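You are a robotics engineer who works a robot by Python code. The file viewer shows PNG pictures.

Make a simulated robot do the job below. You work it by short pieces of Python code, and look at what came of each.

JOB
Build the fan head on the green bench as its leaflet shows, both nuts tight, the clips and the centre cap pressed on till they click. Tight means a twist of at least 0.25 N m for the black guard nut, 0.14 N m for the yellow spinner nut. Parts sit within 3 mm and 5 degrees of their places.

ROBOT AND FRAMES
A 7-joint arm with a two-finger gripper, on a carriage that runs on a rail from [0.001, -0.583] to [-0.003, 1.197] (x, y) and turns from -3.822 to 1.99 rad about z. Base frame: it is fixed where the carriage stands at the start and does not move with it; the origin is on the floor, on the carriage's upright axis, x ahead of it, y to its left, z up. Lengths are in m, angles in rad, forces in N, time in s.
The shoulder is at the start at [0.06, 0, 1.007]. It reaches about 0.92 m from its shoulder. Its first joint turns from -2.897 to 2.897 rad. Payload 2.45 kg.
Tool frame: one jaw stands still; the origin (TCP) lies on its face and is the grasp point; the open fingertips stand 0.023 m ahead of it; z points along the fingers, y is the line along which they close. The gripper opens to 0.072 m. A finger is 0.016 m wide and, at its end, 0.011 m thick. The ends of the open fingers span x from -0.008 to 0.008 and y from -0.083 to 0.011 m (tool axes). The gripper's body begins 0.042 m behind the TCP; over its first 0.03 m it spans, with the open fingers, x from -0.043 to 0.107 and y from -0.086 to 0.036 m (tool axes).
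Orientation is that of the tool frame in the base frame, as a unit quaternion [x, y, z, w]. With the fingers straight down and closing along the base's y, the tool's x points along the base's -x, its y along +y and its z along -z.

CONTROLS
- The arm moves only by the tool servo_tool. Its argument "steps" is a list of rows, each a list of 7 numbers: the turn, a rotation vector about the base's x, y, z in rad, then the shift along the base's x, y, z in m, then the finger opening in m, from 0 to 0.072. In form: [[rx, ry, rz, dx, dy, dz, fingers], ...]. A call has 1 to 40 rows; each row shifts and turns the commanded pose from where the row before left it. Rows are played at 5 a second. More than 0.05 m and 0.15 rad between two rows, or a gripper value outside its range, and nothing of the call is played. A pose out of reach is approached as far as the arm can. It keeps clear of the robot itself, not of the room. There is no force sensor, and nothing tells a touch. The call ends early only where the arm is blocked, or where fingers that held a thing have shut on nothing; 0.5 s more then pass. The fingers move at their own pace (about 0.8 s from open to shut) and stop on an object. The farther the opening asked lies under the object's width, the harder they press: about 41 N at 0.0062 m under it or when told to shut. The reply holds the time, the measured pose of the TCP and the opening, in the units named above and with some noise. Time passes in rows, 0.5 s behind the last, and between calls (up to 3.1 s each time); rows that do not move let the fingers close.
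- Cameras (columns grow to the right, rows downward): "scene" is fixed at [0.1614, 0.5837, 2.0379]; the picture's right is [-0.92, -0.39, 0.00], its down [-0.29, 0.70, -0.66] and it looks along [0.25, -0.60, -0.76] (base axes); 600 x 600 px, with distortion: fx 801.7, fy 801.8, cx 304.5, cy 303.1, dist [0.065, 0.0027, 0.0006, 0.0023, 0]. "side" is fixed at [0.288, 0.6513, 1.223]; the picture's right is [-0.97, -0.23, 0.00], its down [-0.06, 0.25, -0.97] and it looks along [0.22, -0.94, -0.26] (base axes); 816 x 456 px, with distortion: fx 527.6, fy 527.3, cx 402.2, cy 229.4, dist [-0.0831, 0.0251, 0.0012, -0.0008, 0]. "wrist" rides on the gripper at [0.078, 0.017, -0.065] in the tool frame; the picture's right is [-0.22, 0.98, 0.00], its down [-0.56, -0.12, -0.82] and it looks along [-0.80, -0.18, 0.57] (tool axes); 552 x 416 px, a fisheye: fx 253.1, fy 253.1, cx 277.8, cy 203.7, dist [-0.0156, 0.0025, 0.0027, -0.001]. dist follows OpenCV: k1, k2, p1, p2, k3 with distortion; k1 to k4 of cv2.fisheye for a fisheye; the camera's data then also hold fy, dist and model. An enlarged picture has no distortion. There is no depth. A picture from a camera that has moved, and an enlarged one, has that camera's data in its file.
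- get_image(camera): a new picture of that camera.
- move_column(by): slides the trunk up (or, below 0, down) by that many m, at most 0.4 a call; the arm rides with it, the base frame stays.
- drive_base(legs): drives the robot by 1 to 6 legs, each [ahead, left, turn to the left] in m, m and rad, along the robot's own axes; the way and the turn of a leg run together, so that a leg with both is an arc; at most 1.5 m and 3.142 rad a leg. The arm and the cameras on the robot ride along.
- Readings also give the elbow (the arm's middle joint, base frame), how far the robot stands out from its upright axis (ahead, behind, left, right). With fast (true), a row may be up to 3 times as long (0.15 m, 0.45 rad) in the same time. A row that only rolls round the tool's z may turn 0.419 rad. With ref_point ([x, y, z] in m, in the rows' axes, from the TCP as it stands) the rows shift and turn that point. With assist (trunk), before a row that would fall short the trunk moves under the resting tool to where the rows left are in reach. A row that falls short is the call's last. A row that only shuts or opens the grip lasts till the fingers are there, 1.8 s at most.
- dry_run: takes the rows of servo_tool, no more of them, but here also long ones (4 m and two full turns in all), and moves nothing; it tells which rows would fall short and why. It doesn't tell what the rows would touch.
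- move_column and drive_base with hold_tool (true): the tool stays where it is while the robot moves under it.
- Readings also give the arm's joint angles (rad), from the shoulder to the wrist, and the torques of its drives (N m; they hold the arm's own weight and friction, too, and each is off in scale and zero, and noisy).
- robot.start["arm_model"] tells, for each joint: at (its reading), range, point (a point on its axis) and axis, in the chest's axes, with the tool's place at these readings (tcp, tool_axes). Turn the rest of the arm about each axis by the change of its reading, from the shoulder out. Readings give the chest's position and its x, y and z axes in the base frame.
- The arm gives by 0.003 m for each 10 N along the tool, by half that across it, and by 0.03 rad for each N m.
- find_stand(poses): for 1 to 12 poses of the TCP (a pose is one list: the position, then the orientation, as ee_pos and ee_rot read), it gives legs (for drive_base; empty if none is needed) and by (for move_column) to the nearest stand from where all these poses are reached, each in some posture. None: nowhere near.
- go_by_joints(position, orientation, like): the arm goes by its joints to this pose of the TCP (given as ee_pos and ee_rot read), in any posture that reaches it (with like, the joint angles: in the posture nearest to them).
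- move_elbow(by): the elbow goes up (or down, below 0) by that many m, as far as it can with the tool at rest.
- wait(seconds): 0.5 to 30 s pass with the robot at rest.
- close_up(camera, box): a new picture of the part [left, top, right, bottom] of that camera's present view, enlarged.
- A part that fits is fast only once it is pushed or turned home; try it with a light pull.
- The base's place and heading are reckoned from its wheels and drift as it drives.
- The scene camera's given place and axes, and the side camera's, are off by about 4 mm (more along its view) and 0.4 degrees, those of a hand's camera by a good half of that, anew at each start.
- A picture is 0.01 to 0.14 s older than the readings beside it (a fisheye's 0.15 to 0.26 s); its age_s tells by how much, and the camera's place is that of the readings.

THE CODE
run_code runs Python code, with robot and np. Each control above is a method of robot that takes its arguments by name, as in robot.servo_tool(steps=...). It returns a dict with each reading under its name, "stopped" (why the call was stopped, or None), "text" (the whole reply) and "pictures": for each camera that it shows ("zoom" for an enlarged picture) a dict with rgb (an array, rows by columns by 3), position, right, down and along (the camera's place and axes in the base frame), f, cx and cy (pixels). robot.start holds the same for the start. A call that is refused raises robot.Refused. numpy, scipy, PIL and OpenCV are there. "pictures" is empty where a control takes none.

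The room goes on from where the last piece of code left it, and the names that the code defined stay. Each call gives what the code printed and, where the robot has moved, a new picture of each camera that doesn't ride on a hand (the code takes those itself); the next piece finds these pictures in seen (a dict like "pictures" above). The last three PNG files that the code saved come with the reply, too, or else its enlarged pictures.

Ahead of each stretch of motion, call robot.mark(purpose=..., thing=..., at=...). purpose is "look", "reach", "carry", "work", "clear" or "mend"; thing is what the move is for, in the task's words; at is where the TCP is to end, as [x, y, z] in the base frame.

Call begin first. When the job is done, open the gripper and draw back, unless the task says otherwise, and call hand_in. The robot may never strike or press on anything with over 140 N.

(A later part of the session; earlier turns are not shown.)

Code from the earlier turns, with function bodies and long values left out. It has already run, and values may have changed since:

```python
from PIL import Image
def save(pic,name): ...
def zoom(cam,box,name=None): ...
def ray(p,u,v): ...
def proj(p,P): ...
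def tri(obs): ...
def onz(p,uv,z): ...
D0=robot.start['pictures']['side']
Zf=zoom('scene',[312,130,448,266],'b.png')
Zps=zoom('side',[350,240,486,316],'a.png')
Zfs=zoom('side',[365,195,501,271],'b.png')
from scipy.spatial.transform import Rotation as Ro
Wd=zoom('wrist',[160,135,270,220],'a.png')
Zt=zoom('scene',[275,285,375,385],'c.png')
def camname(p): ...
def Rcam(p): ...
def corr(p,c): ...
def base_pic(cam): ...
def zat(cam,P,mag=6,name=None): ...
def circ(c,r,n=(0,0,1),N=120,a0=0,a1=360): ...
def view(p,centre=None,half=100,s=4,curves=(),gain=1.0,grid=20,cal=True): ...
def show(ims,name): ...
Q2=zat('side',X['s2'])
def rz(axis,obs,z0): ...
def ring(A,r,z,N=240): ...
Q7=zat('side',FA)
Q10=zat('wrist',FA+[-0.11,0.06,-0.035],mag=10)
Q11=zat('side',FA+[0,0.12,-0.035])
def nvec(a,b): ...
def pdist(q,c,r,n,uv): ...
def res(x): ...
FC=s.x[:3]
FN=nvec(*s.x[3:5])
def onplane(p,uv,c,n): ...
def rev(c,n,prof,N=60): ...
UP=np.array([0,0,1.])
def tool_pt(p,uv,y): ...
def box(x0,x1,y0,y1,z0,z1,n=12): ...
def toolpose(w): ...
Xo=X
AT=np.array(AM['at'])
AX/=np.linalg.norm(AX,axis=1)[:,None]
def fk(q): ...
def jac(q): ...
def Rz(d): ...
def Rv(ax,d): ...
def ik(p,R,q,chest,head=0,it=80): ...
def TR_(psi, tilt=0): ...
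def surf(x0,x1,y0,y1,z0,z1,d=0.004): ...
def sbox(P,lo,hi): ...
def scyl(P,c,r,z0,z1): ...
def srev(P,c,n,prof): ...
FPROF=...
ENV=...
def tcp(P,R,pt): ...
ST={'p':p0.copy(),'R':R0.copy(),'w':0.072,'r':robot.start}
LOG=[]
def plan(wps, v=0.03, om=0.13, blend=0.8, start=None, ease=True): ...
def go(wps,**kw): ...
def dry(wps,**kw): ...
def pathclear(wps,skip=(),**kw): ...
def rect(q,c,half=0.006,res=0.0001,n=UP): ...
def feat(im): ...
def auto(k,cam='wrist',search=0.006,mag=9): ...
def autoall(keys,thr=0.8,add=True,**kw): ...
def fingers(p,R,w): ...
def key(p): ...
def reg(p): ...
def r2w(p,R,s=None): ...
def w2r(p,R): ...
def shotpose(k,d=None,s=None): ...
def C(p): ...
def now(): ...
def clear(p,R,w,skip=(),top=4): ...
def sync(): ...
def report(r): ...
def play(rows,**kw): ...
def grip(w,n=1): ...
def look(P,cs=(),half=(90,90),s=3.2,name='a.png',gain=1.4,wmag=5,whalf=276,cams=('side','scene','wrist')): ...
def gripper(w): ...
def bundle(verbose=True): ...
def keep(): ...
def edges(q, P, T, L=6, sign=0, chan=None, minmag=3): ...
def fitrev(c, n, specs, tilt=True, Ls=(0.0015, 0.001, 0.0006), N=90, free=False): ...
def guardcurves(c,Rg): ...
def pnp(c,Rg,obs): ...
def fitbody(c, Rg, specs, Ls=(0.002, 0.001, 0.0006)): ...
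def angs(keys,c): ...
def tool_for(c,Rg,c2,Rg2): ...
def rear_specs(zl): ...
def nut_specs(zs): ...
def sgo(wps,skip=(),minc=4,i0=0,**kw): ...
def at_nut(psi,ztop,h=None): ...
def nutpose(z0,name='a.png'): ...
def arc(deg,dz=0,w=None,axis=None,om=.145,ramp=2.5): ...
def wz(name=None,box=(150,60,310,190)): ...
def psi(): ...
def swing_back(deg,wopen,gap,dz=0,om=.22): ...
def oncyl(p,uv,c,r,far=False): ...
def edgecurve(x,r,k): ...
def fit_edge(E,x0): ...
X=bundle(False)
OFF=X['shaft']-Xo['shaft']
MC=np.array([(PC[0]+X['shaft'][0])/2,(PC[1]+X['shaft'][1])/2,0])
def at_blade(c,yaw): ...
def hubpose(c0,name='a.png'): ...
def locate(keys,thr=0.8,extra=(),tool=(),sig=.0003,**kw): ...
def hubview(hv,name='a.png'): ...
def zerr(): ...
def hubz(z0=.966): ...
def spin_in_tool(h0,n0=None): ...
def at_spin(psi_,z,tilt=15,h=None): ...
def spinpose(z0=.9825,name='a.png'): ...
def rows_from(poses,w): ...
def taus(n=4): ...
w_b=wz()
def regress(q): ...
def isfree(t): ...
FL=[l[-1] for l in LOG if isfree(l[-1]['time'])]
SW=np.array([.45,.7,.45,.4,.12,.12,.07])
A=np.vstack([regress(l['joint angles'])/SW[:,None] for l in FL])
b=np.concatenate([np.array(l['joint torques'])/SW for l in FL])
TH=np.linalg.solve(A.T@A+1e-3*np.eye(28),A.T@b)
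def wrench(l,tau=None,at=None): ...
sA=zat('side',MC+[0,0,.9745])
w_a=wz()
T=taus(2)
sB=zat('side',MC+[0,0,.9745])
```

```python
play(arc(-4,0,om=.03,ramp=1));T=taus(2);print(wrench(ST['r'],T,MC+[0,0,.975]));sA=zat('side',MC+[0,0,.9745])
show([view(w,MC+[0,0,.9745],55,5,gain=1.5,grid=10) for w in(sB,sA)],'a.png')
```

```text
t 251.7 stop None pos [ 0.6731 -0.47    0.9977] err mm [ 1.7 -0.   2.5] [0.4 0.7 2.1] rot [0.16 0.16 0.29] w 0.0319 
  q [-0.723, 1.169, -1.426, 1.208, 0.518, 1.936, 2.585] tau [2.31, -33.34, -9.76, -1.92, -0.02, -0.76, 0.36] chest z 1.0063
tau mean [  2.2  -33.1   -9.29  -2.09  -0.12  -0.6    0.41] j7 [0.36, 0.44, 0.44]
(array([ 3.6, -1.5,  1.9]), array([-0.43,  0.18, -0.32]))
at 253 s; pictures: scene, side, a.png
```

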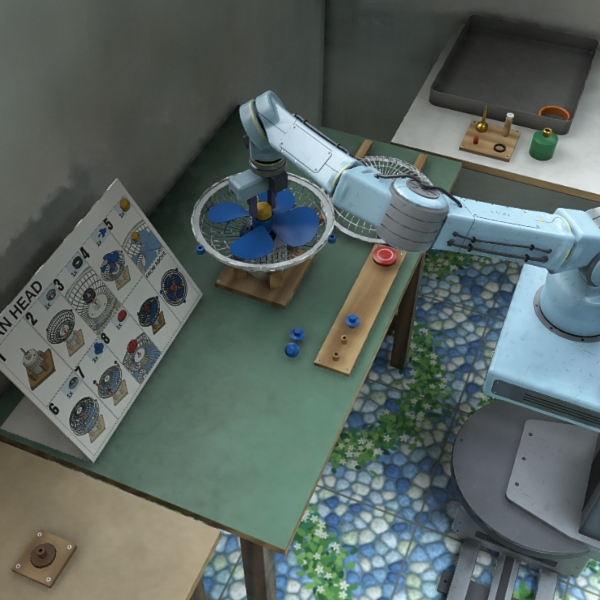

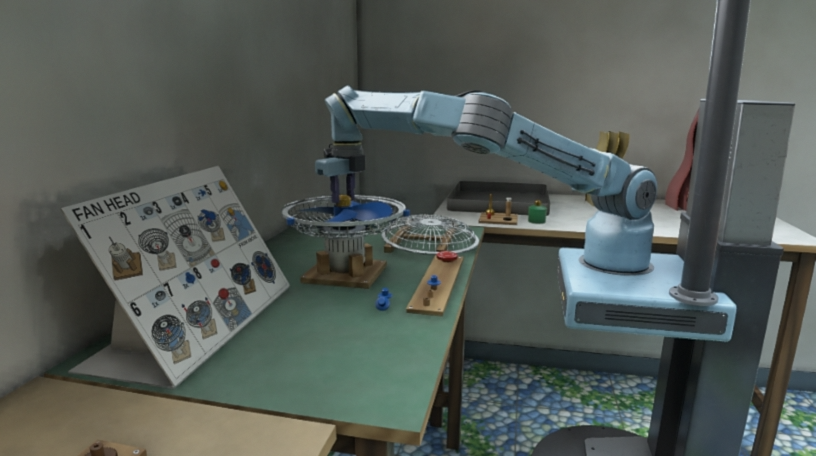

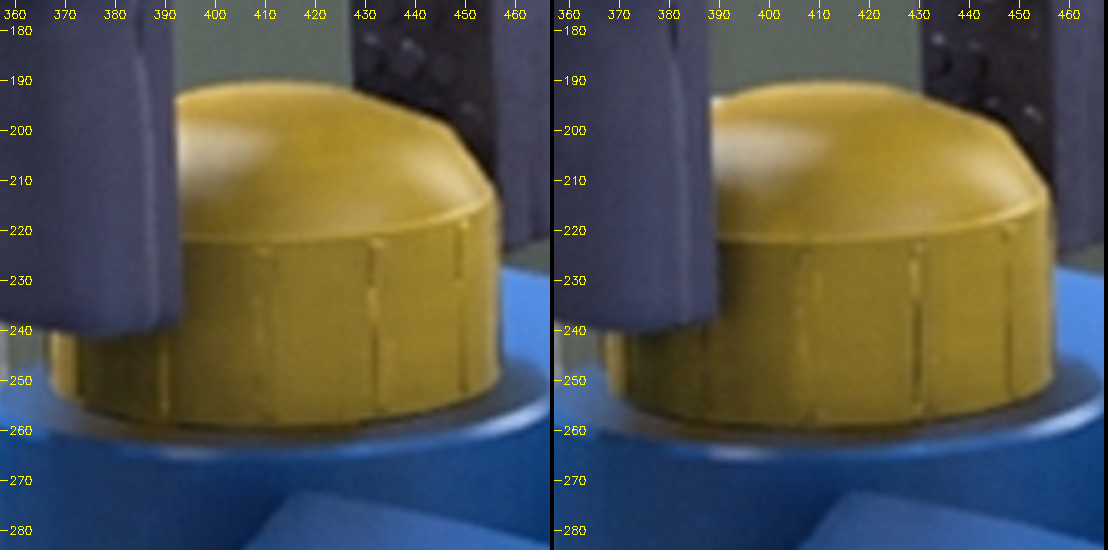

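```python
for l in LOG:
    l=l[-1]
    if 60<l['time']<73: print(l['time'],wrench(l))
FC2=FC+X['front']-Xo['front'];zf1=corr(Zf,np.zeros(6));
sp=[(Zf,.1357,-.0418,'all'),(Zf,.0299,0,'far'),(Q11,.1357,-.0458,'near'),(Q11,.1357,-.0418,(150,230)),(Q7,.0299,0,'far'),(Q10,.1357,-.0458,'near'),(Q10,.1252,-.0418,'near'),(Wd,.1357,-.0458,'near'),(Wd,.0299,0,'far')]
FC2,FN2=fitrev(FC2,FN,sp,N=240,free=True)
def frim(az,r,h): 
    a=np.array([1.,0,0]);a-=FN2*(a@FN2);a/=np.linalg.norm(a);return FC2+FN2*h+r*(np.cos(np.radians(az))*a+np.sin(np.radians(az))*np.cross(FN2,a))
for az in(200,205,210,215,220,225): print(az,np.round(frim(az,.1357,-.0458),4))
print('edge',onz(C(Q10),(60,196),.8),onz(C(Zfs),(710,191),.8),'white table',tri([(C(Zf),(347,51)),(C(D0),(432,214))]),onz(C(Zf),(347,51),.8))
print('bench z',tri([(C(Zt),(442,549)),(C(Q2),(505,195))]),tri([(C(Zt),(60,146)),(C(Zps),(113,289))]),'rail',tri([(C(Zf),(27.5,384)),(C(Q11),(175,227))]))
def RH2(a,pitch=0,roll=0):
    # fingers along azimuth a, fixed jaw on top; pitch>0: nose down
    z=np.array([1.,0,0]);y=UP;return Rz(a)@Rv([0,1,0],pitch)@Rv([1,0,0],roll)@np.stack([np.cross(y,z),y,z],1)
q=np.array(ST['r']['joint angles']);ch=np.array(ST['r']['chest position'])
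tip=frim(214,.127,-.0458)
wps=[(ST['p']+[0,0,.04],None,.043),([.58,-.58,1.07],RH2(-45,80),.02),([.45,-.77,.98],RH2(15,45),.02),(tcp(tip+[-.045,-.01,.04],RH2(17,12),[0,-.014,.023]),RH2(17,12),.014),(tcp(tip+[-.02,-.005,0],RH2(17,6),[0,-.014,.023]),RH2(17,6),.014)]
rows,PP,RR,ws=plan(wps);print(len(rows),robot.dry_run(steps=rows)['text'])
for i,(p,R) in enumerate(zip(PP,RR)):
    q,e=ik(p,R,q,ch)
    if i%4==0 or i==len(PP)-1: print(i,np.round(q,2),round(e,4),np.round(fk(q)[2][3]+ch,2))
```

```text
61.4 (array([-1.1, -0.2,  1.6]), array([ 0.14, -0.27,  0.04]))
67.1 (array([-2.6,  0.4,  1.2]), array([ 0.04, -0.81, -0.03]))
69.7 (array([-1. , -0.6, -0.2]), array([ 0.2 , -0.5 ,  0.05]))
72.5 (array([-2.5,  0.1,  0.2]), array([-0.16, -0.66, -0.05]))
fit [ 0.5292 -0.748   0.863 ] tilt deg [-3.34  2.37] dr -0.15 median res mm 0.141 n 963
200 [ 0.4046 -0.7965  0.8118]
205 [ 0.4091 -0.8075  0.8125]
210 [ 0.4145 -0.8179  0.8133]
215 [ 0.4209 -0.8279  0.8141]
220 [ 0.4281 -0.8373  0.8149]
225 [ 0.4361 -0.846   0.8157]
edge [ 0.39638963 -0.75369798  0.8       ] [ 0.39842458 -0.96772681  0.8       ] white table (array([ 0.5623652 , -0.92483981,  0.84426151]), [0.0049130406768943275, 0.004913040676894268]) [ 0.58272235 -0.98141903  0.8       ]
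bench z (array([ 0.42180717, -0.27258474,  0.80069013]), [0.0002276264488773632, 0.0002276264488775068]) (array([ 0.60084769, -0.3782034 ,  0.80033629]), [0.00013622082290856165, 0.0001362208229085928]) rail (array([ 0.63631303, -0.64019326,  0.81746805]), [3.90302546032126e-05, 3.903025460301229e-05])
32 every row is in reach
0 [-0.73  1.17 -1.43  1.22  0.53  1.93  2.59] 0.0 [ 0.37 -0.36  1.16]
4 [-0.72  1.1  -1.42  1.19  0.43  1.96  2.5 ] 0.0 [ 0.36 -0.37  1.19]
8 [-0.78  0.96 -1.35  1.39  0.35  1.72  2.05] 0.0 [ 0.33 -0.37  1.23]
12 [-0.81  0.8  -1.29  1.58  0.31  1.46  1.61] 0.0 [ 0.29 -0.39  1.28]
16 [-0.82  0.56 -1.23  1.92  0.49  0.92  1.14] 0.0 [ 0.24 -0.44  1.34]
20 [-0.21  0.27 -0.67  2.26  1.22  0.47 -0.05] 0.0 [ 0.2  -0.57  1.39]
24 [ 0.31  0.44 -0.57  2.4   1.46  1.16 -1.37] 0.0 [ 0.25 -0.66  1.36]
28 [ 0.9   0.86 -0.26  2.4   1.18  1.85 -2.22] 0.0 [ 0.26 -0.85  1.24]
32 [ 1.01  1.06 -0.11  2.3   1.14  1.96 -2.4 ] 0.0 [ 0.26 -0.9   1.17]
at 253 s; pictures: scene, side
```

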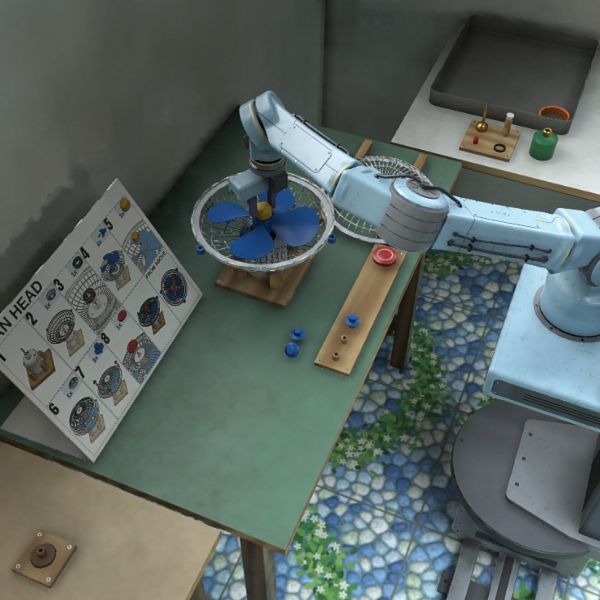

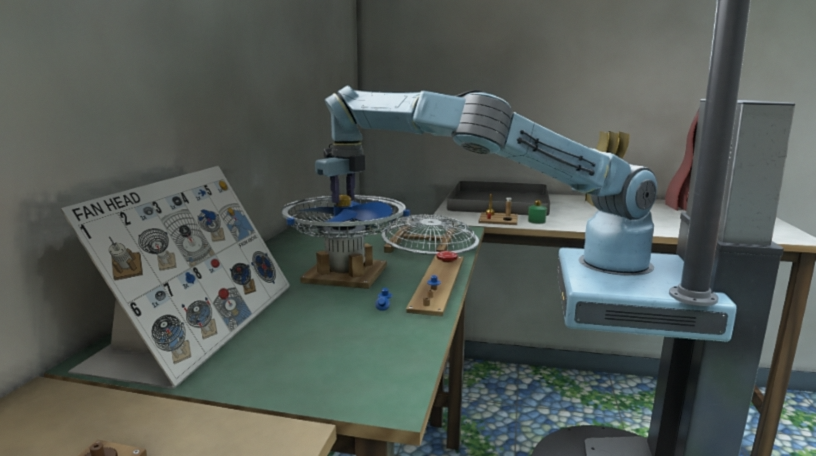

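```python
Ta=zoom('scene',[440,90,570,220]);Tb=zoom('side',[460,180,620,270])
show([view(Ta,None,300,1.3,grid=50)],'a.png');show(view(Tb,None,(408,226),1.5,grid=50),'b.png')
az=[]
for uv in [(68,249),(120,241),(175,237),(233,240),(290,248),(345,262),(398,282),(447,305)]:
    P=onplane(C(Q10),uv,FC2-FN2*.0418,FN2)-(FC2-FN2*.0418);az.append(np.degrees(np.arctan2(P[1],P[0]))%360)
print(np.round(az,1),np.round(np.array(az)%7.5,2))
```

```text
[181.4 174.  166.4 158.8 151.3 143.8 136.2 128.7] [1.36 1.47 1.45 1.28 1.26 1.32 1.23 1.23]
at 253 s; pictures: a.png, b.png
```

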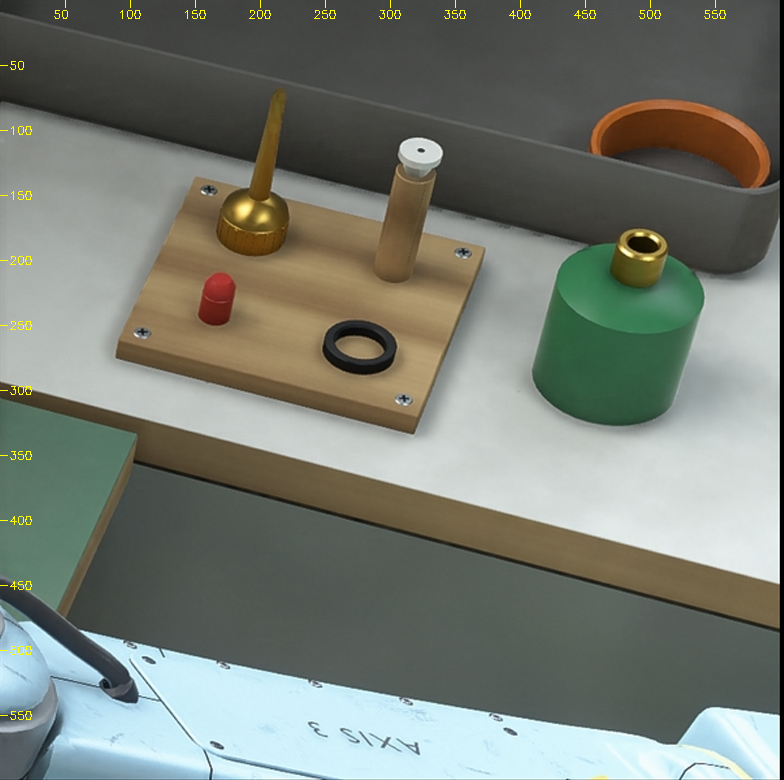

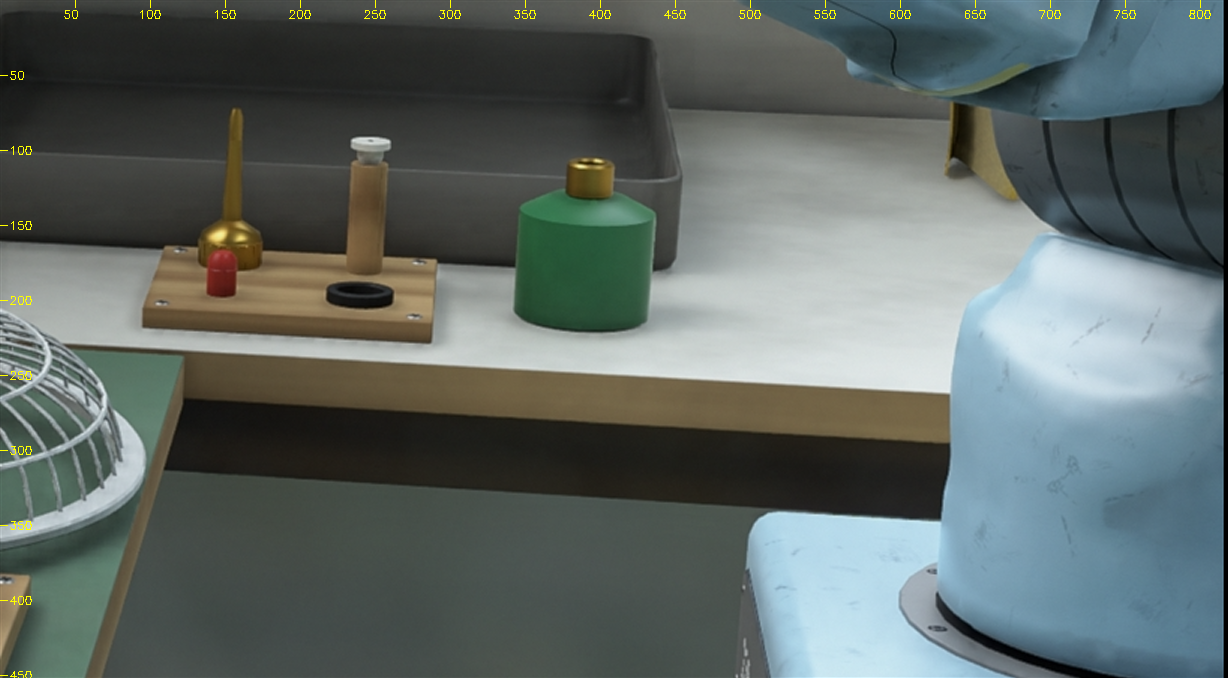

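```python
Pw=tri([(C(Ta),(318,333)),(C(Tb),(288,228))]);print(Pw,onz(C(Ta),(300,376),Pw[0][2]),onz(C(Ta),(600,449),Pw[0][2]),tri([(C(Ta),(494,188)),(C(Tb),(393,108))]))
ENV['white']=lambda P:np.minimum(sbox(P+OFF,[-.5,-1.6,.76],[.6,-.985,.8]),sbox(P+OFF,[.15,-1.6,.76],[.45,-1.02,.92]))
ENV['front']=lambda P:srev(P+OFF,FC2,FN2,FPROF);ENV.pop('spin',None)
ENV['spinner']=lambda P:scyl(P+OFF,MC,.0175,.96,.99)
# plan view: finger end against the spoke feet
feet=np.array([[.127*np.cos(np.radians(t)),.127*np.sin(np.radians(t))] for t in 1.3+7.5*np.arange(48)])
for a in(22,26,30):
    u=np.array([np.cos(np.radians(a)),np.sin(np.radians(a))]);v=np.array([-u[1],u[0]])
    for azc in(216,217,218,219,220,221,222,223):
        lat=.13*np.array([np.cos(np.radians(azc)),np.sin(np.radians(azc))])@v
        m=(abs(feet@v-lat)<.008+.002)&(feet@u<0);d=(feet[m]@u).min()-.0009-.0004
        print(a,azc,'depth mm at corners/mid',[round((.1357-np.hypot(d,lat+s))*1000,1) for s in(.008,0,-.008)],'spokes at',np.round((feet[(abs(feet@v-lat)<.02)&(feet@u<0)]@v-lat)*1000,1),round(d,4),round(lat,4))
```

```text
(array([ 0.29681003, -1.01566144,  0.80003652]), [0.0003079264533929057, 0.00030792645339300487]) [ 0.29738249 -0.97791474  0.80003652] [ 0.14440767 -0.98216176  0.80003652] (array([ 0.23427015, -1.07683794,  0.86913745]), [0.00018691840081483293, 0.0001869184008148252])
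22 216 depth mm at corners/mid [np.float64(10.6), np.float64(8.9), np.float64(6.6)] spokes at [10.9 -5.3] -0.1229 -0.0314
22 217 depth mm at corners/mid [np.float64(10.2), np.float64(8.3), np.float64(6.0)] spokes at [ 13.1  -3.1 -18.6] -0.1229 -0.0336
22 218 depth mm at corners/mid [np.float64(9.7), np.float64(7.7), np.float64(5.2)] spokes at [ 15.3  -0.9 -16.4] -0.1229 -0.0358
22 219 depth mm at corners/mid [np.float64(9.2), np.float64(7.1), np.float64(4.5)] spokes at [ 17.5   1.3 -14.3] -0.1229 -0.038
22 220 depth mm at corners/mid [np.float64(8.7), np.float64(6.4), np.float64(3.7)] spokes at [ 19.6   3.5 -12.1] -0.1229 -0.0402
22 221 depth mm at corners/mid [np.float64(8.1), np.float64(5.7), np.float64(2.9)] spokes at [ 5.6 -9.9] -0.1229 -0.0423
22 222 depth mm at corners/mid [np.float64(7.5), np.float64(5.0), np.float64(2.1)] spokes at [ 7.8 -7.8] -0.1229 -0.0445
22 223 depth mm at corners/mid [np.float64(6.9), np.float64(4.3), np.float64(1.2)] spokes at [ 9.9 -5.7] -0.1229 -0.0466
26 216 depth mm at corners/mid [np.float64(9.7), np.float64(8.5), np.float64(6.9)] spokes at [10.8 -5.6] -0.1251 -0.0226
26 217 depth mm at corners/mid [np.float64(9.4), np.float64(8.1), np.float64(6.3)] spokes at [ 13.1  -3.3 -19.3] -0.1251 -0.0248
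26 218 depth mm at corners/mid [np.float64(9.1), np.float64(7.7), np.float64(5.7)] spokes at [ 15.3  -1.1 -17. ] -0.1251 -0.027
26 219 depth mm at corners/mid [np.float64(8.8), np.float64(7.2), np.float64(5.1)] spokes at [ 17.5   1.1 -14.8] -0.1251 -0.0292
26 220 depth mm at corners/mid [np.float64(8.4), np.float64(6.7), np.float64(4.5)] spokes at [ 19.7   3.3 -12.6] -0.1251 -0.0314
26 221 depth mm at corners/mid [np.float64(8.0), np.float64(6.1), np.float64(3.8)] spokes at [  5.5 -10.4] -0.1251 -0.0336
26 222 depth mm at corners/mid [np.float64(7.5), np.float64(5.5), np.float64(3.1)] spokes at [ 7.7 -8.2] -0.1251 -0.0358
26 223 depth mm at corners/mid [np.float64(7.0), np.float64(4.9), np.float64(2.4)] spokes at [ 9.9 -6.1] -0.1251 -0.038
30 216 depth mm at corners/mid [np.float64(8.8), np.float64(8.2), np.float64(7.1)] spokes at [10.7 -5.8] -0.1268 -0.0136
30 217 depth mm at corners/mid [np.float64(8.7), np.float64(7.9), np.float64(6.7)] spokes at [ 13.   -3.6 -19.8] -0.1268 -0.0158
30 218 depth mm at corners/mid [np.float64(8.5), np.float64(7.6), np.float64(6.2)] spokes at [ 15.2  -1.3 -17.6] -0.1268 -0.0181
30 219 depth mm at corners/mid [np.float64(8.3), np.float64(7.3), np.float64(5.8)] spokes at [ 17.5   0.9 -15.3] -0.1268 -0.0203
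30 220 depth mm at corners/mid [np.float64(8.1), np.float64(6.9), np.float64(5.3)] spokes at [ 19.7   3.1 -13.1] -0.1268 -0.0226
30 221 depth mm at corners/mid [np.float64(7.8), np.float64(6.5), np.float64(4.7)] spokes at [  5.4 -10.8] -0.1268 -0.0248
30 222 depth mm at corners/mid [np.float64(7.5), np.float64(6.0), np.float64(4.1)] spokes at [ 7.6 -8.6] -0.1268 -0.027
30 223 depth mm at corners/mid [np.float64(7.1), np.float64(5.6), np.float64(3.5)] spokes at [ 9.8 -6.4] -0.1268 -0.0292
at 253 s; pictures: none, as the robot has not moved
```

```python
t0=ST['p'].copy();R_=ST['R'].copy()
robot.mark(purpose='clear',thing='yellow spinner nut',at=(t0+[0,0,.035]).tolist())
play(grip(.043)+plan([(t0+R_@[0,.004,-.003],None,.043,.004),(t0+R_@[0,.004,-.036],None,.043,.015)],blend=.45)[0])
locate(['k60','k180','k300'],thr=.8);sync()
AF=26;u=Rz(AF)[:,0];v=Rz(AF)[:,1]
B0=FC2-FN2*.0458
def tipxy(du=0): return (B0+u*(-.1251+du)+v*(-.0226))*[1,1,0]
def at_low(P,R,w): return tcp(P,R,[0,-w,.023]),R
WI=.0135;RI=RH2(AF,10,-2)
wps=[([.58,-.58,1.07],RH2(-45,80),WI),([.44,-.78,.98],RH2(18,45),WI),(*at_low(tipxy(-.04)+[0,0,.87],RH2(AF,16,-2),WI),WI),(*at_low(tipxy(-.024)+[0,0,.82],RI,WI),WI,.012)]
dry(wps);print(clear(*at_low(tipxy()+[0,0,.818],RH2(AF),WI),WI,top=6),clear(*at_low(tipxy(-.0015)+[0,0,.8122],RI,WI),WI,top=6), RI[:,0],FN2@RI[:,0])
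robot.mark(purpose='reach',thing='front guard',at=at_low(tipxy()+[0,0,.818],RH2(AF),WI)[0].tolist());sgo(wps)
p,R=locate([])
def fcurves(c,n): return np.vstack(rev(c,n,[(.1357,-.0418),(.1357,-.0458),(.1252,-.0418)],720))
zs=look(tipxy(-.015)+[0,0,.82],fingers(p,R,WI)+[fcurves(FC2,FN2)],half=(80,80),s=3,wmag=3,gain=1.6)
show(view(base_pic('wrist'),None,(276,208),2,grid=50),'b.png')
```

```text
t 254.6 stop None pos [ 0.6722 -0.4746  1.0345] err mm [ 2.5 -0.5  2.1] [ 1.6 -0.4  2.9] rot [ 0.31  0.24 -0.38] w 0.0431 
  q [-0.705, 1.127, -1.449, 1.159, 0.447, 2.021, 2.569] tau [-0.09, -31.29, -7.43, -2.55, 0.26, 0.03, 0.04] chest z 1.0065
k60 0.83 [1.9 1.8] | k180 0.67 [-0.8  0.4] | 
shot corr [-0.13 -0.07  0.2 ] [-1.2  0.2 -1.2] vs cmd [ 0.5 -0.3  1.7] [ 0.18  0.17 -0.18] cost 6.3 [0.3]
sync [ 0.5 -0.3  1.7] [ 0.18  0.17 -0.18]
33 every row is in reach
[(0.0, 'mov', 'front'), (2.8, 'fix', 'front'), (3.8, 'mov', 'table'), (9.8, 'box', 'table'), (15.2, 'body', 'table'), (19.7, 'wrist', 'white')] [(0.0, 'fix', 'front'), (0.4, 'mov', 'front'), (0.9, 'mov', 'table'), (13.5, 'box', 'table'), (18.8, 'body', 'table'), (25.0, 'fix', 'table')] [-0.44355101  0.89558989 -0.03436929] 0.028467598141339638
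clearance [((8.7, 'mov', 'table'), 33), ((8.8, 'mov', 'table'), 32.5)]
t 261.6 stop None pos [ 0.3902 -0.8451  0.8386] err mm [ 0.6 -0.8  1. ] [ 0.9 -1.1  1.3] rot [-0.08  0.06  0.36] w 0.0133 
  q [0.979, 1.0, -0.168, 2.203, 1.025, 1.864, -2.248] tau [-0.24, -26.0, -0.3, -0.2, 0.12, 0.83, -0.02] chest z 1.0048

shot corr [ 0.03 -0.02 -0.14] [-0.4  0.4 -0.5] vs cmd [ 0.6 -0.7  0.8] [-0.05  0.03  0.22] cost 2.4 []
at 262 s; pictures: scene, side, a.png, b.png
```

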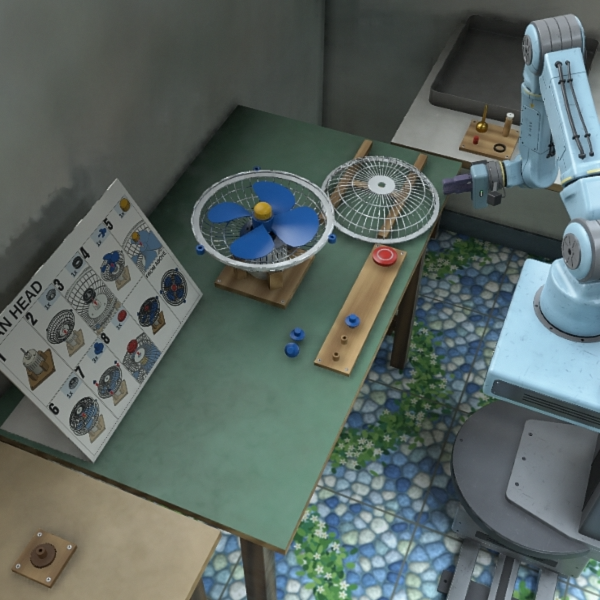

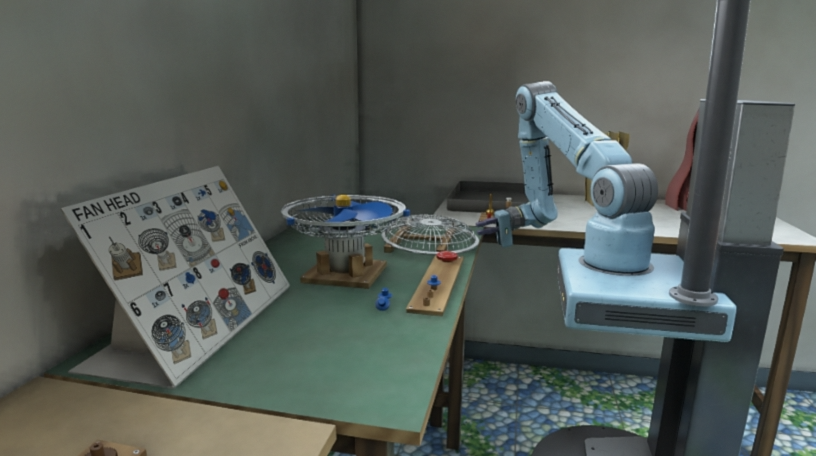

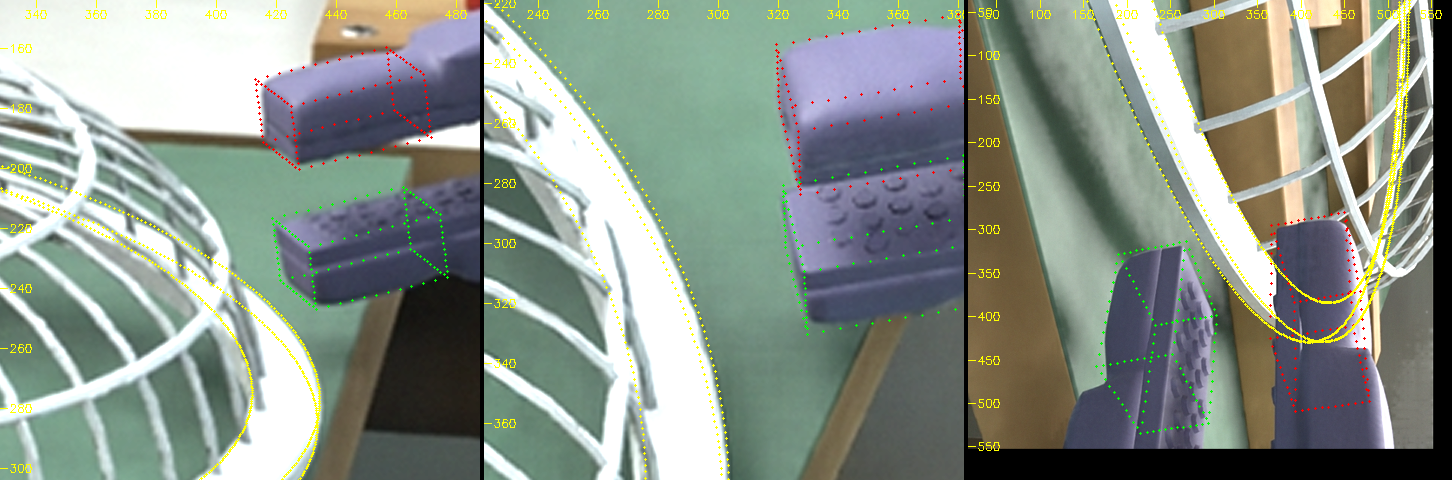

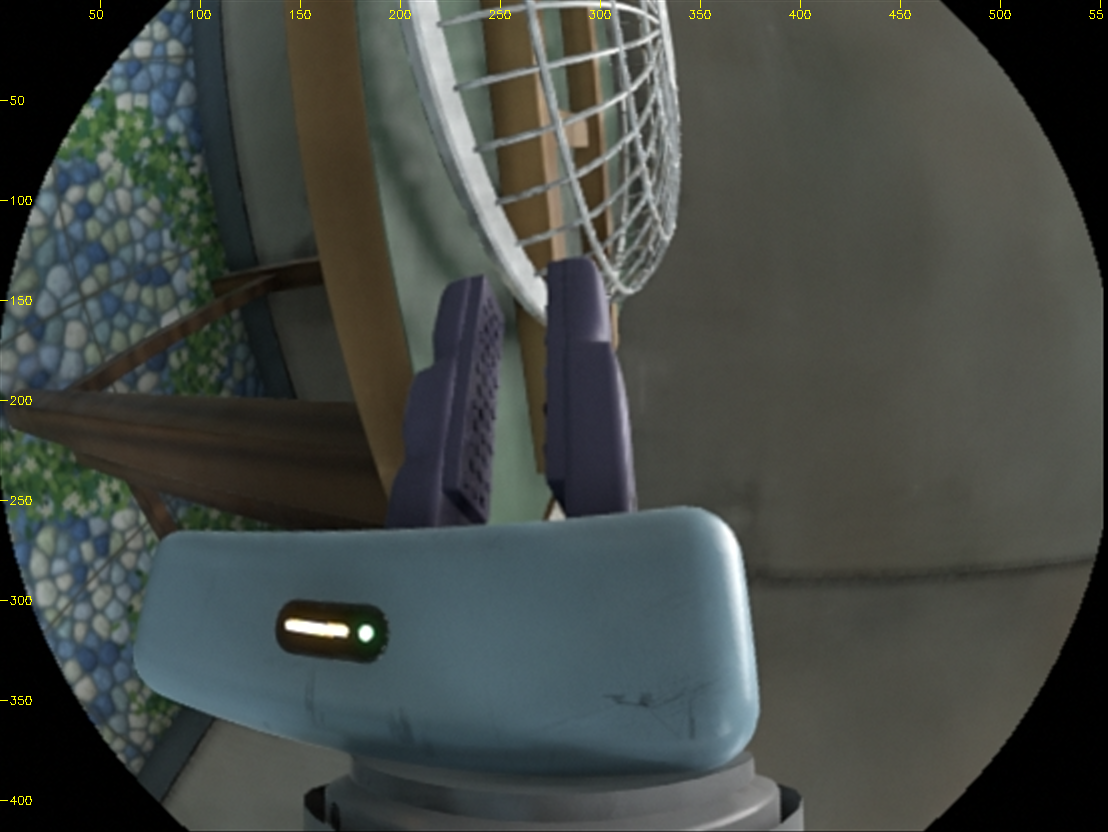

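```python
import inspect
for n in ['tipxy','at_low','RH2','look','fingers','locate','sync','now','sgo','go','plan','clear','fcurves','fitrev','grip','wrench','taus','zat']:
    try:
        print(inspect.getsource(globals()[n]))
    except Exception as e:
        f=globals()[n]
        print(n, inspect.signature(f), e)
print(ST)
```

```text
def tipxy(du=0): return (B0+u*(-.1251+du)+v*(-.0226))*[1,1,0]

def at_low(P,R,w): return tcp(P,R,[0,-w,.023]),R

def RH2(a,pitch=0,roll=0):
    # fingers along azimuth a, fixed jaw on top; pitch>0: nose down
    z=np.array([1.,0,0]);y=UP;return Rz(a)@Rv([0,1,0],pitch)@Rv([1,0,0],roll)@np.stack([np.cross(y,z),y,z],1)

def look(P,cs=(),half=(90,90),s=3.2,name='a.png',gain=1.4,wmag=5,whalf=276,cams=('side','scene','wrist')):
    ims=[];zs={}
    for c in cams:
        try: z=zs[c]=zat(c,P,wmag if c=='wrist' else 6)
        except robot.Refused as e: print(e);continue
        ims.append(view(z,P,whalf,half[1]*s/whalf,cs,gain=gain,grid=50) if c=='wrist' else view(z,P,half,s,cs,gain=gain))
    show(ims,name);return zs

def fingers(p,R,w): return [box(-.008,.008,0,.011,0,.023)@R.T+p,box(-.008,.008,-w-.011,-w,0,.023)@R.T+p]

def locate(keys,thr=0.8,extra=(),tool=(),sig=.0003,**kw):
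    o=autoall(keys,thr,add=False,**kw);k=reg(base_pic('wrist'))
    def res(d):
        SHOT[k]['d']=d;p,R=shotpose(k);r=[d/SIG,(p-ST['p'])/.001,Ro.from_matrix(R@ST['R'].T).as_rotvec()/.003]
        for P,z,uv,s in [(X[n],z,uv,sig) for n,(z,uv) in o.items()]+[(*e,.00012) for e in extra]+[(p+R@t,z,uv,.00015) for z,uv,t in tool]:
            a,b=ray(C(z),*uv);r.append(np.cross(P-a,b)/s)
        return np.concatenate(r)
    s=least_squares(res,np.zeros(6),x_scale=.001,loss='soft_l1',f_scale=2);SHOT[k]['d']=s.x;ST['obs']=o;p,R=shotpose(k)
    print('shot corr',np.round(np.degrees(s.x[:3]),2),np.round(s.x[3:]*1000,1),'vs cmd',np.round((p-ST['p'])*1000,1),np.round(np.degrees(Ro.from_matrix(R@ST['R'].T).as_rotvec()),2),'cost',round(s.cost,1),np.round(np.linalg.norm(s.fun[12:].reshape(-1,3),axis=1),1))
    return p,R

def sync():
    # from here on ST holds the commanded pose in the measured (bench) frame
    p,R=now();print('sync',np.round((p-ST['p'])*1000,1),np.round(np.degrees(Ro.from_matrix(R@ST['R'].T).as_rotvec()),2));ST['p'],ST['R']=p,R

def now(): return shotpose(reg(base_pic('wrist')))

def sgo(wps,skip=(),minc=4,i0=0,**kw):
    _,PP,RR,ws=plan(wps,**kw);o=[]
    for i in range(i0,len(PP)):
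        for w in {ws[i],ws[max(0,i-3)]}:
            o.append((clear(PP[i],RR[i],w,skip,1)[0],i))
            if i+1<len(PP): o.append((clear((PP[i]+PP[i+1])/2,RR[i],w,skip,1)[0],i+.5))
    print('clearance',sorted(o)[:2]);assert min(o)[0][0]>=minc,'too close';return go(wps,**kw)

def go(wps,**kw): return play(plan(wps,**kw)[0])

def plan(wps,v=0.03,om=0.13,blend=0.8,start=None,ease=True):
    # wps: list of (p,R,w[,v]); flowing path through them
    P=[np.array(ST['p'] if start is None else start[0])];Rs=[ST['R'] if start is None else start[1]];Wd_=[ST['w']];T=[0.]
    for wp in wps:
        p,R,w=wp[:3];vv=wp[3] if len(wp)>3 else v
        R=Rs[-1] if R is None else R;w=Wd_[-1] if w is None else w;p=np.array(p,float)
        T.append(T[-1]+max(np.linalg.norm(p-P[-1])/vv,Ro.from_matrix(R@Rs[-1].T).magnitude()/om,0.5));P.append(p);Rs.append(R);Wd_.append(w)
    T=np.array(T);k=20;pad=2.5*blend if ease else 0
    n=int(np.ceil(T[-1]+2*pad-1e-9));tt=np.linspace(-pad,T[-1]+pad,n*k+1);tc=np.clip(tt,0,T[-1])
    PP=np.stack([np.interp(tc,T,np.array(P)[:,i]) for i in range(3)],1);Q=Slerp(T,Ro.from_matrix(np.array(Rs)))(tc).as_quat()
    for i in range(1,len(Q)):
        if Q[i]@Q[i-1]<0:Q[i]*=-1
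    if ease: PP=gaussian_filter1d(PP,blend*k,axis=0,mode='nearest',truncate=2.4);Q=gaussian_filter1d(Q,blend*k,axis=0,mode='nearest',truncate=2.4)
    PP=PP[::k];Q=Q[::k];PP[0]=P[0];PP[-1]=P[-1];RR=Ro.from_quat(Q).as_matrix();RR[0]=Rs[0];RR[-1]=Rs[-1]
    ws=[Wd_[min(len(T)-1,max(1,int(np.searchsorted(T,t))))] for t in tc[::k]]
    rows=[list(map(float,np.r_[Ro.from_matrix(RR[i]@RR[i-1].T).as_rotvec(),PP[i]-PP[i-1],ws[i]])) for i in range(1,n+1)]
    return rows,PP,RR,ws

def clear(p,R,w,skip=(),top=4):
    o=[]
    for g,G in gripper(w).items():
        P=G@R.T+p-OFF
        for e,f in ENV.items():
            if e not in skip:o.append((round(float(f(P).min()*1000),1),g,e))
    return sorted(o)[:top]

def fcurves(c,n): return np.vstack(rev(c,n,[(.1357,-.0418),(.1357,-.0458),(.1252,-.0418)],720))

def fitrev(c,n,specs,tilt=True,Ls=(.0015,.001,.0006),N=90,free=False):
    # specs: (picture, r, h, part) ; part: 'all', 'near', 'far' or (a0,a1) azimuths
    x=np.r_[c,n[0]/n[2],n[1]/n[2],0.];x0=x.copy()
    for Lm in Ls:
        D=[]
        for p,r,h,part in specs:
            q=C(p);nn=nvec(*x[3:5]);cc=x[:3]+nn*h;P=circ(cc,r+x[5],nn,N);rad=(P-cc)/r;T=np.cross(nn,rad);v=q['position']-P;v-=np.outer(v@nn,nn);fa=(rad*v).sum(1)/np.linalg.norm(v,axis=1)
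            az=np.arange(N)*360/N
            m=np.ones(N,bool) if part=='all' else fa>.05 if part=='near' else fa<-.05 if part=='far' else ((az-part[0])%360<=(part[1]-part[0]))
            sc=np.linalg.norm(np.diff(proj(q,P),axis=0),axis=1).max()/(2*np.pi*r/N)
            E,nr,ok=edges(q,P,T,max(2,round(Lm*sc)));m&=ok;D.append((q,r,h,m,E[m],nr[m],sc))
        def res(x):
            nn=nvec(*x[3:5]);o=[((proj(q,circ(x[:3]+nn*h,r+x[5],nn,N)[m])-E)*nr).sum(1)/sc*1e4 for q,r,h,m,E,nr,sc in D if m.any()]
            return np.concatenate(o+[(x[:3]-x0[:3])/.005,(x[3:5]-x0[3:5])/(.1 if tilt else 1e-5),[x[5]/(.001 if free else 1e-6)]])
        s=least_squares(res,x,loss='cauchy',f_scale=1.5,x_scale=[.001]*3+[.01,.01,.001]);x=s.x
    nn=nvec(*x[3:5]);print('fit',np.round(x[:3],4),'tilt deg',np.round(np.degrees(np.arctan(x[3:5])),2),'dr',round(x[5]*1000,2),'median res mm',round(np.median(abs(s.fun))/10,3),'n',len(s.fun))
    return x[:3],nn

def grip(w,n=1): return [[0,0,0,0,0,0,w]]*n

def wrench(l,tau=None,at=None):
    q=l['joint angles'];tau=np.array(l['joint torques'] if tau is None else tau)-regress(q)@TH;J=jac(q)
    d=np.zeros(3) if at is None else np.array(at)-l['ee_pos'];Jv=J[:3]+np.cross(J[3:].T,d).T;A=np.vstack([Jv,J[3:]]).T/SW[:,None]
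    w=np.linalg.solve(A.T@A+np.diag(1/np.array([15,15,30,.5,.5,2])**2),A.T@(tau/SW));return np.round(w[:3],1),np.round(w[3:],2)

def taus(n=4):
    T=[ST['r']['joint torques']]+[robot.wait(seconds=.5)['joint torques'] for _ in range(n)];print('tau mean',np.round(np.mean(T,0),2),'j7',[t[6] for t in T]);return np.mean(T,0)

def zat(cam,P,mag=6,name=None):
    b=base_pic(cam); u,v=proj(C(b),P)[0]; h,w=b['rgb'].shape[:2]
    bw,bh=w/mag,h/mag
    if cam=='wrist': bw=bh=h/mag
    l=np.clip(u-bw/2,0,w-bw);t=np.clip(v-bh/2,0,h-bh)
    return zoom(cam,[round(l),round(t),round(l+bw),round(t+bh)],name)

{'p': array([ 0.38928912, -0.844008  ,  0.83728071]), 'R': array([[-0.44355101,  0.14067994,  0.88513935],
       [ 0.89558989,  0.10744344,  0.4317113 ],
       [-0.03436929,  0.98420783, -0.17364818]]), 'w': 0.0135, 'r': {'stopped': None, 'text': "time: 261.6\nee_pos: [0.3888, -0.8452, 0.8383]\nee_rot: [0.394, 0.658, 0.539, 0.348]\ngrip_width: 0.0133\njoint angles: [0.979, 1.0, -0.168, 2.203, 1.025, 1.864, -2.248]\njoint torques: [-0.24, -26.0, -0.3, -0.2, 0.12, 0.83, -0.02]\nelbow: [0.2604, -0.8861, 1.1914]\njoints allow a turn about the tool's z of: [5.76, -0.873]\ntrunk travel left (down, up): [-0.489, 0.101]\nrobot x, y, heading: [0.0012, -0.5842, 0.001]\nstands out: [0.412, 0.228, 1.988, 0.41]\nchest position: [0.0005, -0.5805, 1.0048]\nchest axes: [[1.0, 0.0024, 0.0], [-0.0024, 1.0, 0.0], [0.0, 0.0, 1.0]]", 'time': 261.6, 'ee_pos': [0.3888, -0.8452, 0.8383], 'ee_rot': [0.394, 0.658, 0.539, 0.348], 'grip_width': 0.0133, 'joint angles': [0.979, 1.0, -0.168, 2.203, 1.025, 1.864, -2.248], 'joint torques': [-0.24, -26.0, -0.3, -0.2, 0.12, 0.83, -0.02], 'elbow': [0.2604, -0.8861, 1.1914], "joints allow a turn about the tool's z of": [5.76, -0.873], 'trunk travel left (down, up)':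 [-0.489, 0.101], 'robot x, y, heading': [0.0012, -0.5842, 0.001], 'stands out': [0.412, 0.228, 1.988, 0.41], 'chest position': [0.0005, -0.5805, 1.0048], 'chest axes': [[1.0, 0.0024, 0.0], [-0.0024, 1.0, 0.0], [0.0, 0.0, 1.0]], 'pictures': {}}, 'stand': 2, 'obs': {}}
at 262 s; pictures: none, as the robot has not moved
```

```python
p,R=now();print(p,ST['p'],B0,u,v,FC2,FN2)
P=tipxy(-.008)+[0,0,.82]
zs=look(P,fingers(p,R,ST['w'])+[fcurves(FC2,FN2)],half=(120,100),s=2.6)
show([Image.fromarray(base_pic(c)['rgb']) for c in ('scene','side','wrist')],'b.png') if 'Image' in globals() else None
```

```text
[ 0.38985443 -0.84467645  0.83807925] [ 0.38928912 -0.844008    0.83728071] [ 0.53185115 -0.74985524  0.8173253 ] [0.89879405 0.43837115 0.        ] [-0.43837115  0.89879405  0.        ] [ 0.52918224 -0.74796809  0.86300851] [-0.05827332  0.04120419  0.99744997]
Traceback (most recent call last):
  File "code87", line 4, in <module>
    show([Image.fromarray(base_pic(c)['rgb']) for c in ('scene','side','wrist')],'b.png') if 'Image' in globals() else None
    ~~~~^^^^^^^^^^^^^^^^^^^^^^^^^^^^^^^^^^^^^^^^^^^^^^^^^^^^^^^^^^^^^^^^^^^^^^^^^^^^^^^^^
  File "code12", line 35, in show
    h=max(i.shape[0] for i in ims)
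  File "code12", line 35, in <genexpr>
    h=max(i.shape[0] for i in ims)
          ^^^^^^^
AttributeError: 'Image' object has no attribute 'shape'. Did you mean: 'save'?
at 262 s; pictures: a.png
```

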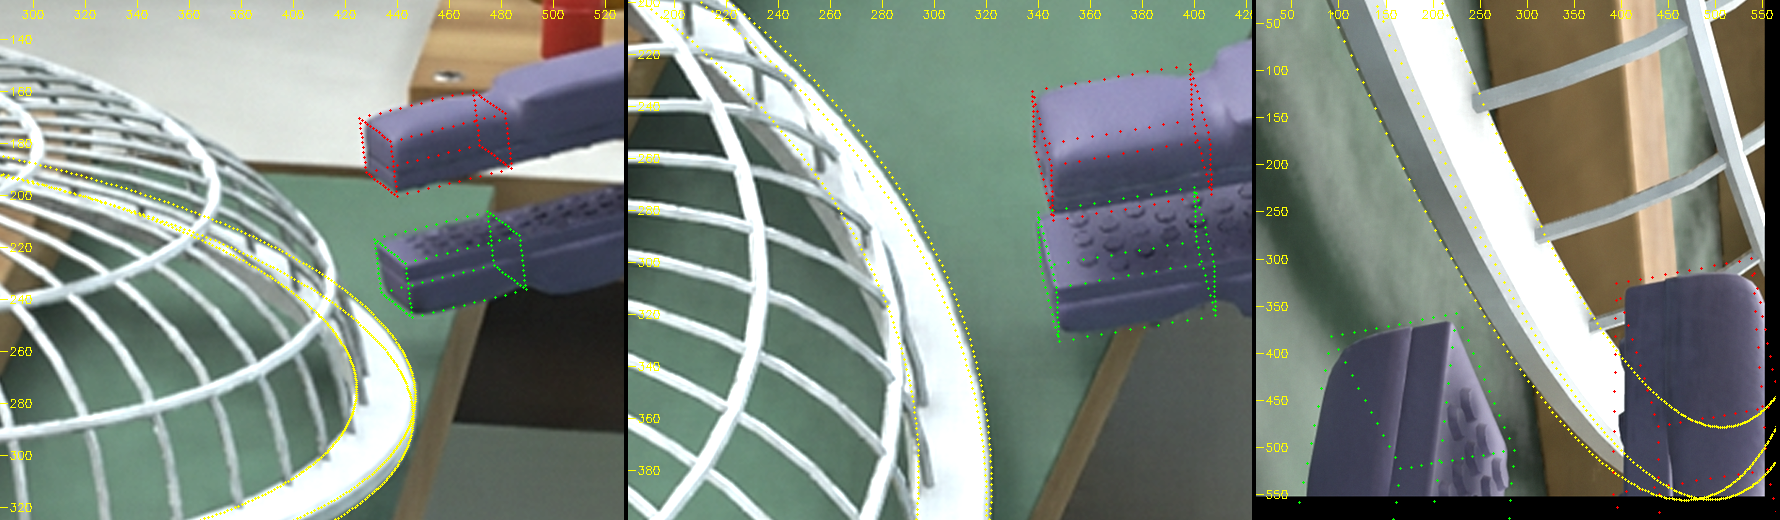

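```python
show([base_pic(c)['rgb'] for c in ('scene','side','wrist')],'b.png')
print(FPROF)
```

```text
[(0, 0), (0.03, 0), (0.0646, -0.001), (0.0975, -0.006), (0.11, -0.013), (0.12, -0.022), (0.128, -0.0419), (0.1357, -0.0419), (0.1357, -0.0458), (0.125, -0.0458)]
at 262 s; pictures: b.png
```

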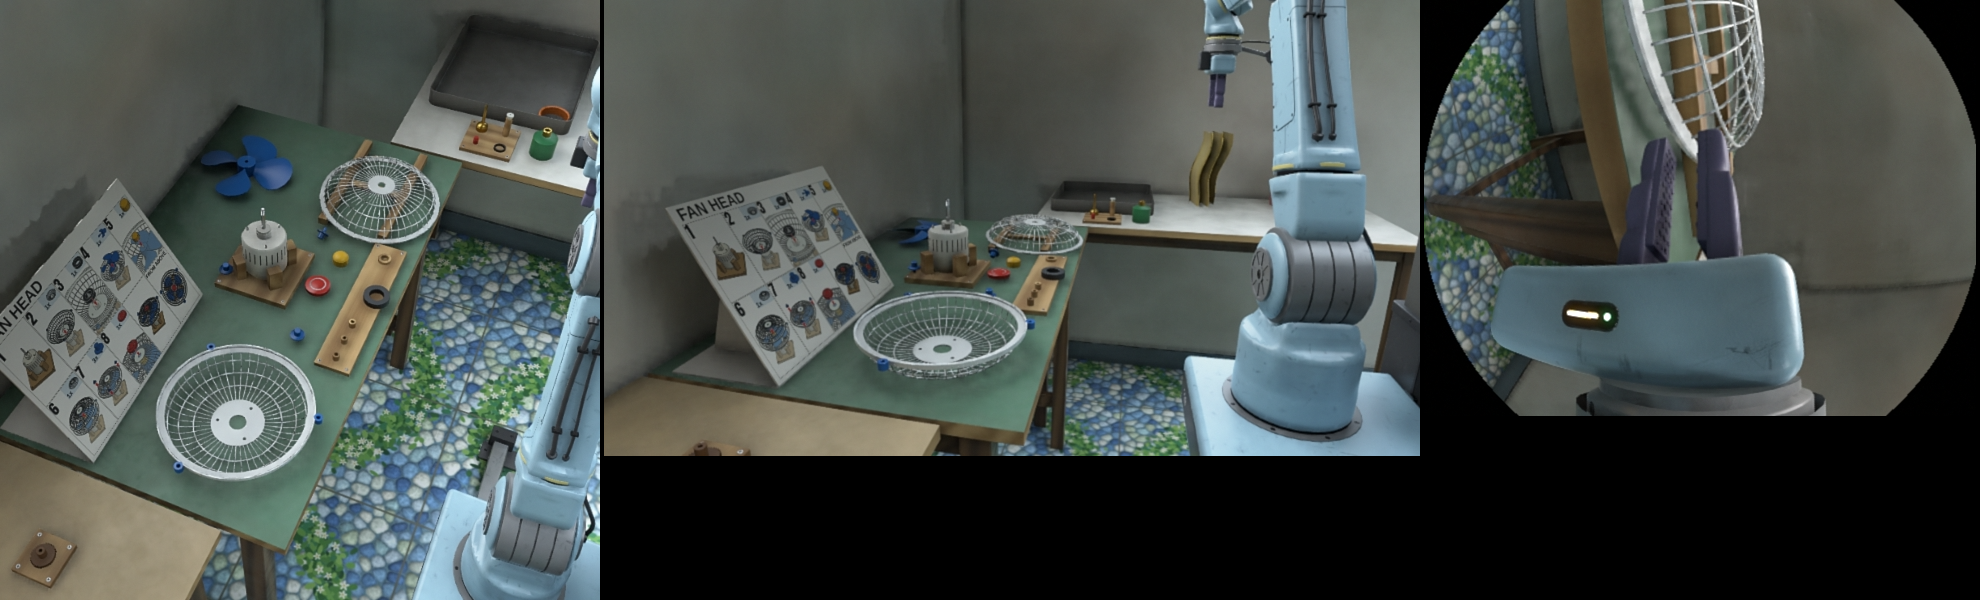

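```python
def fresh(name='b.png'):
    ps={c:robot.get_image(camera=c)['pictures'][c] for c in ('scene','side','wrist')};show([ps[c]['rgb'] for c in ps],name);return ps
ps=fresh()
z=zoom('scene',[0,160,230,470],'c.png')
```

```text
at 262 s; pictures: b.png, c.png
```

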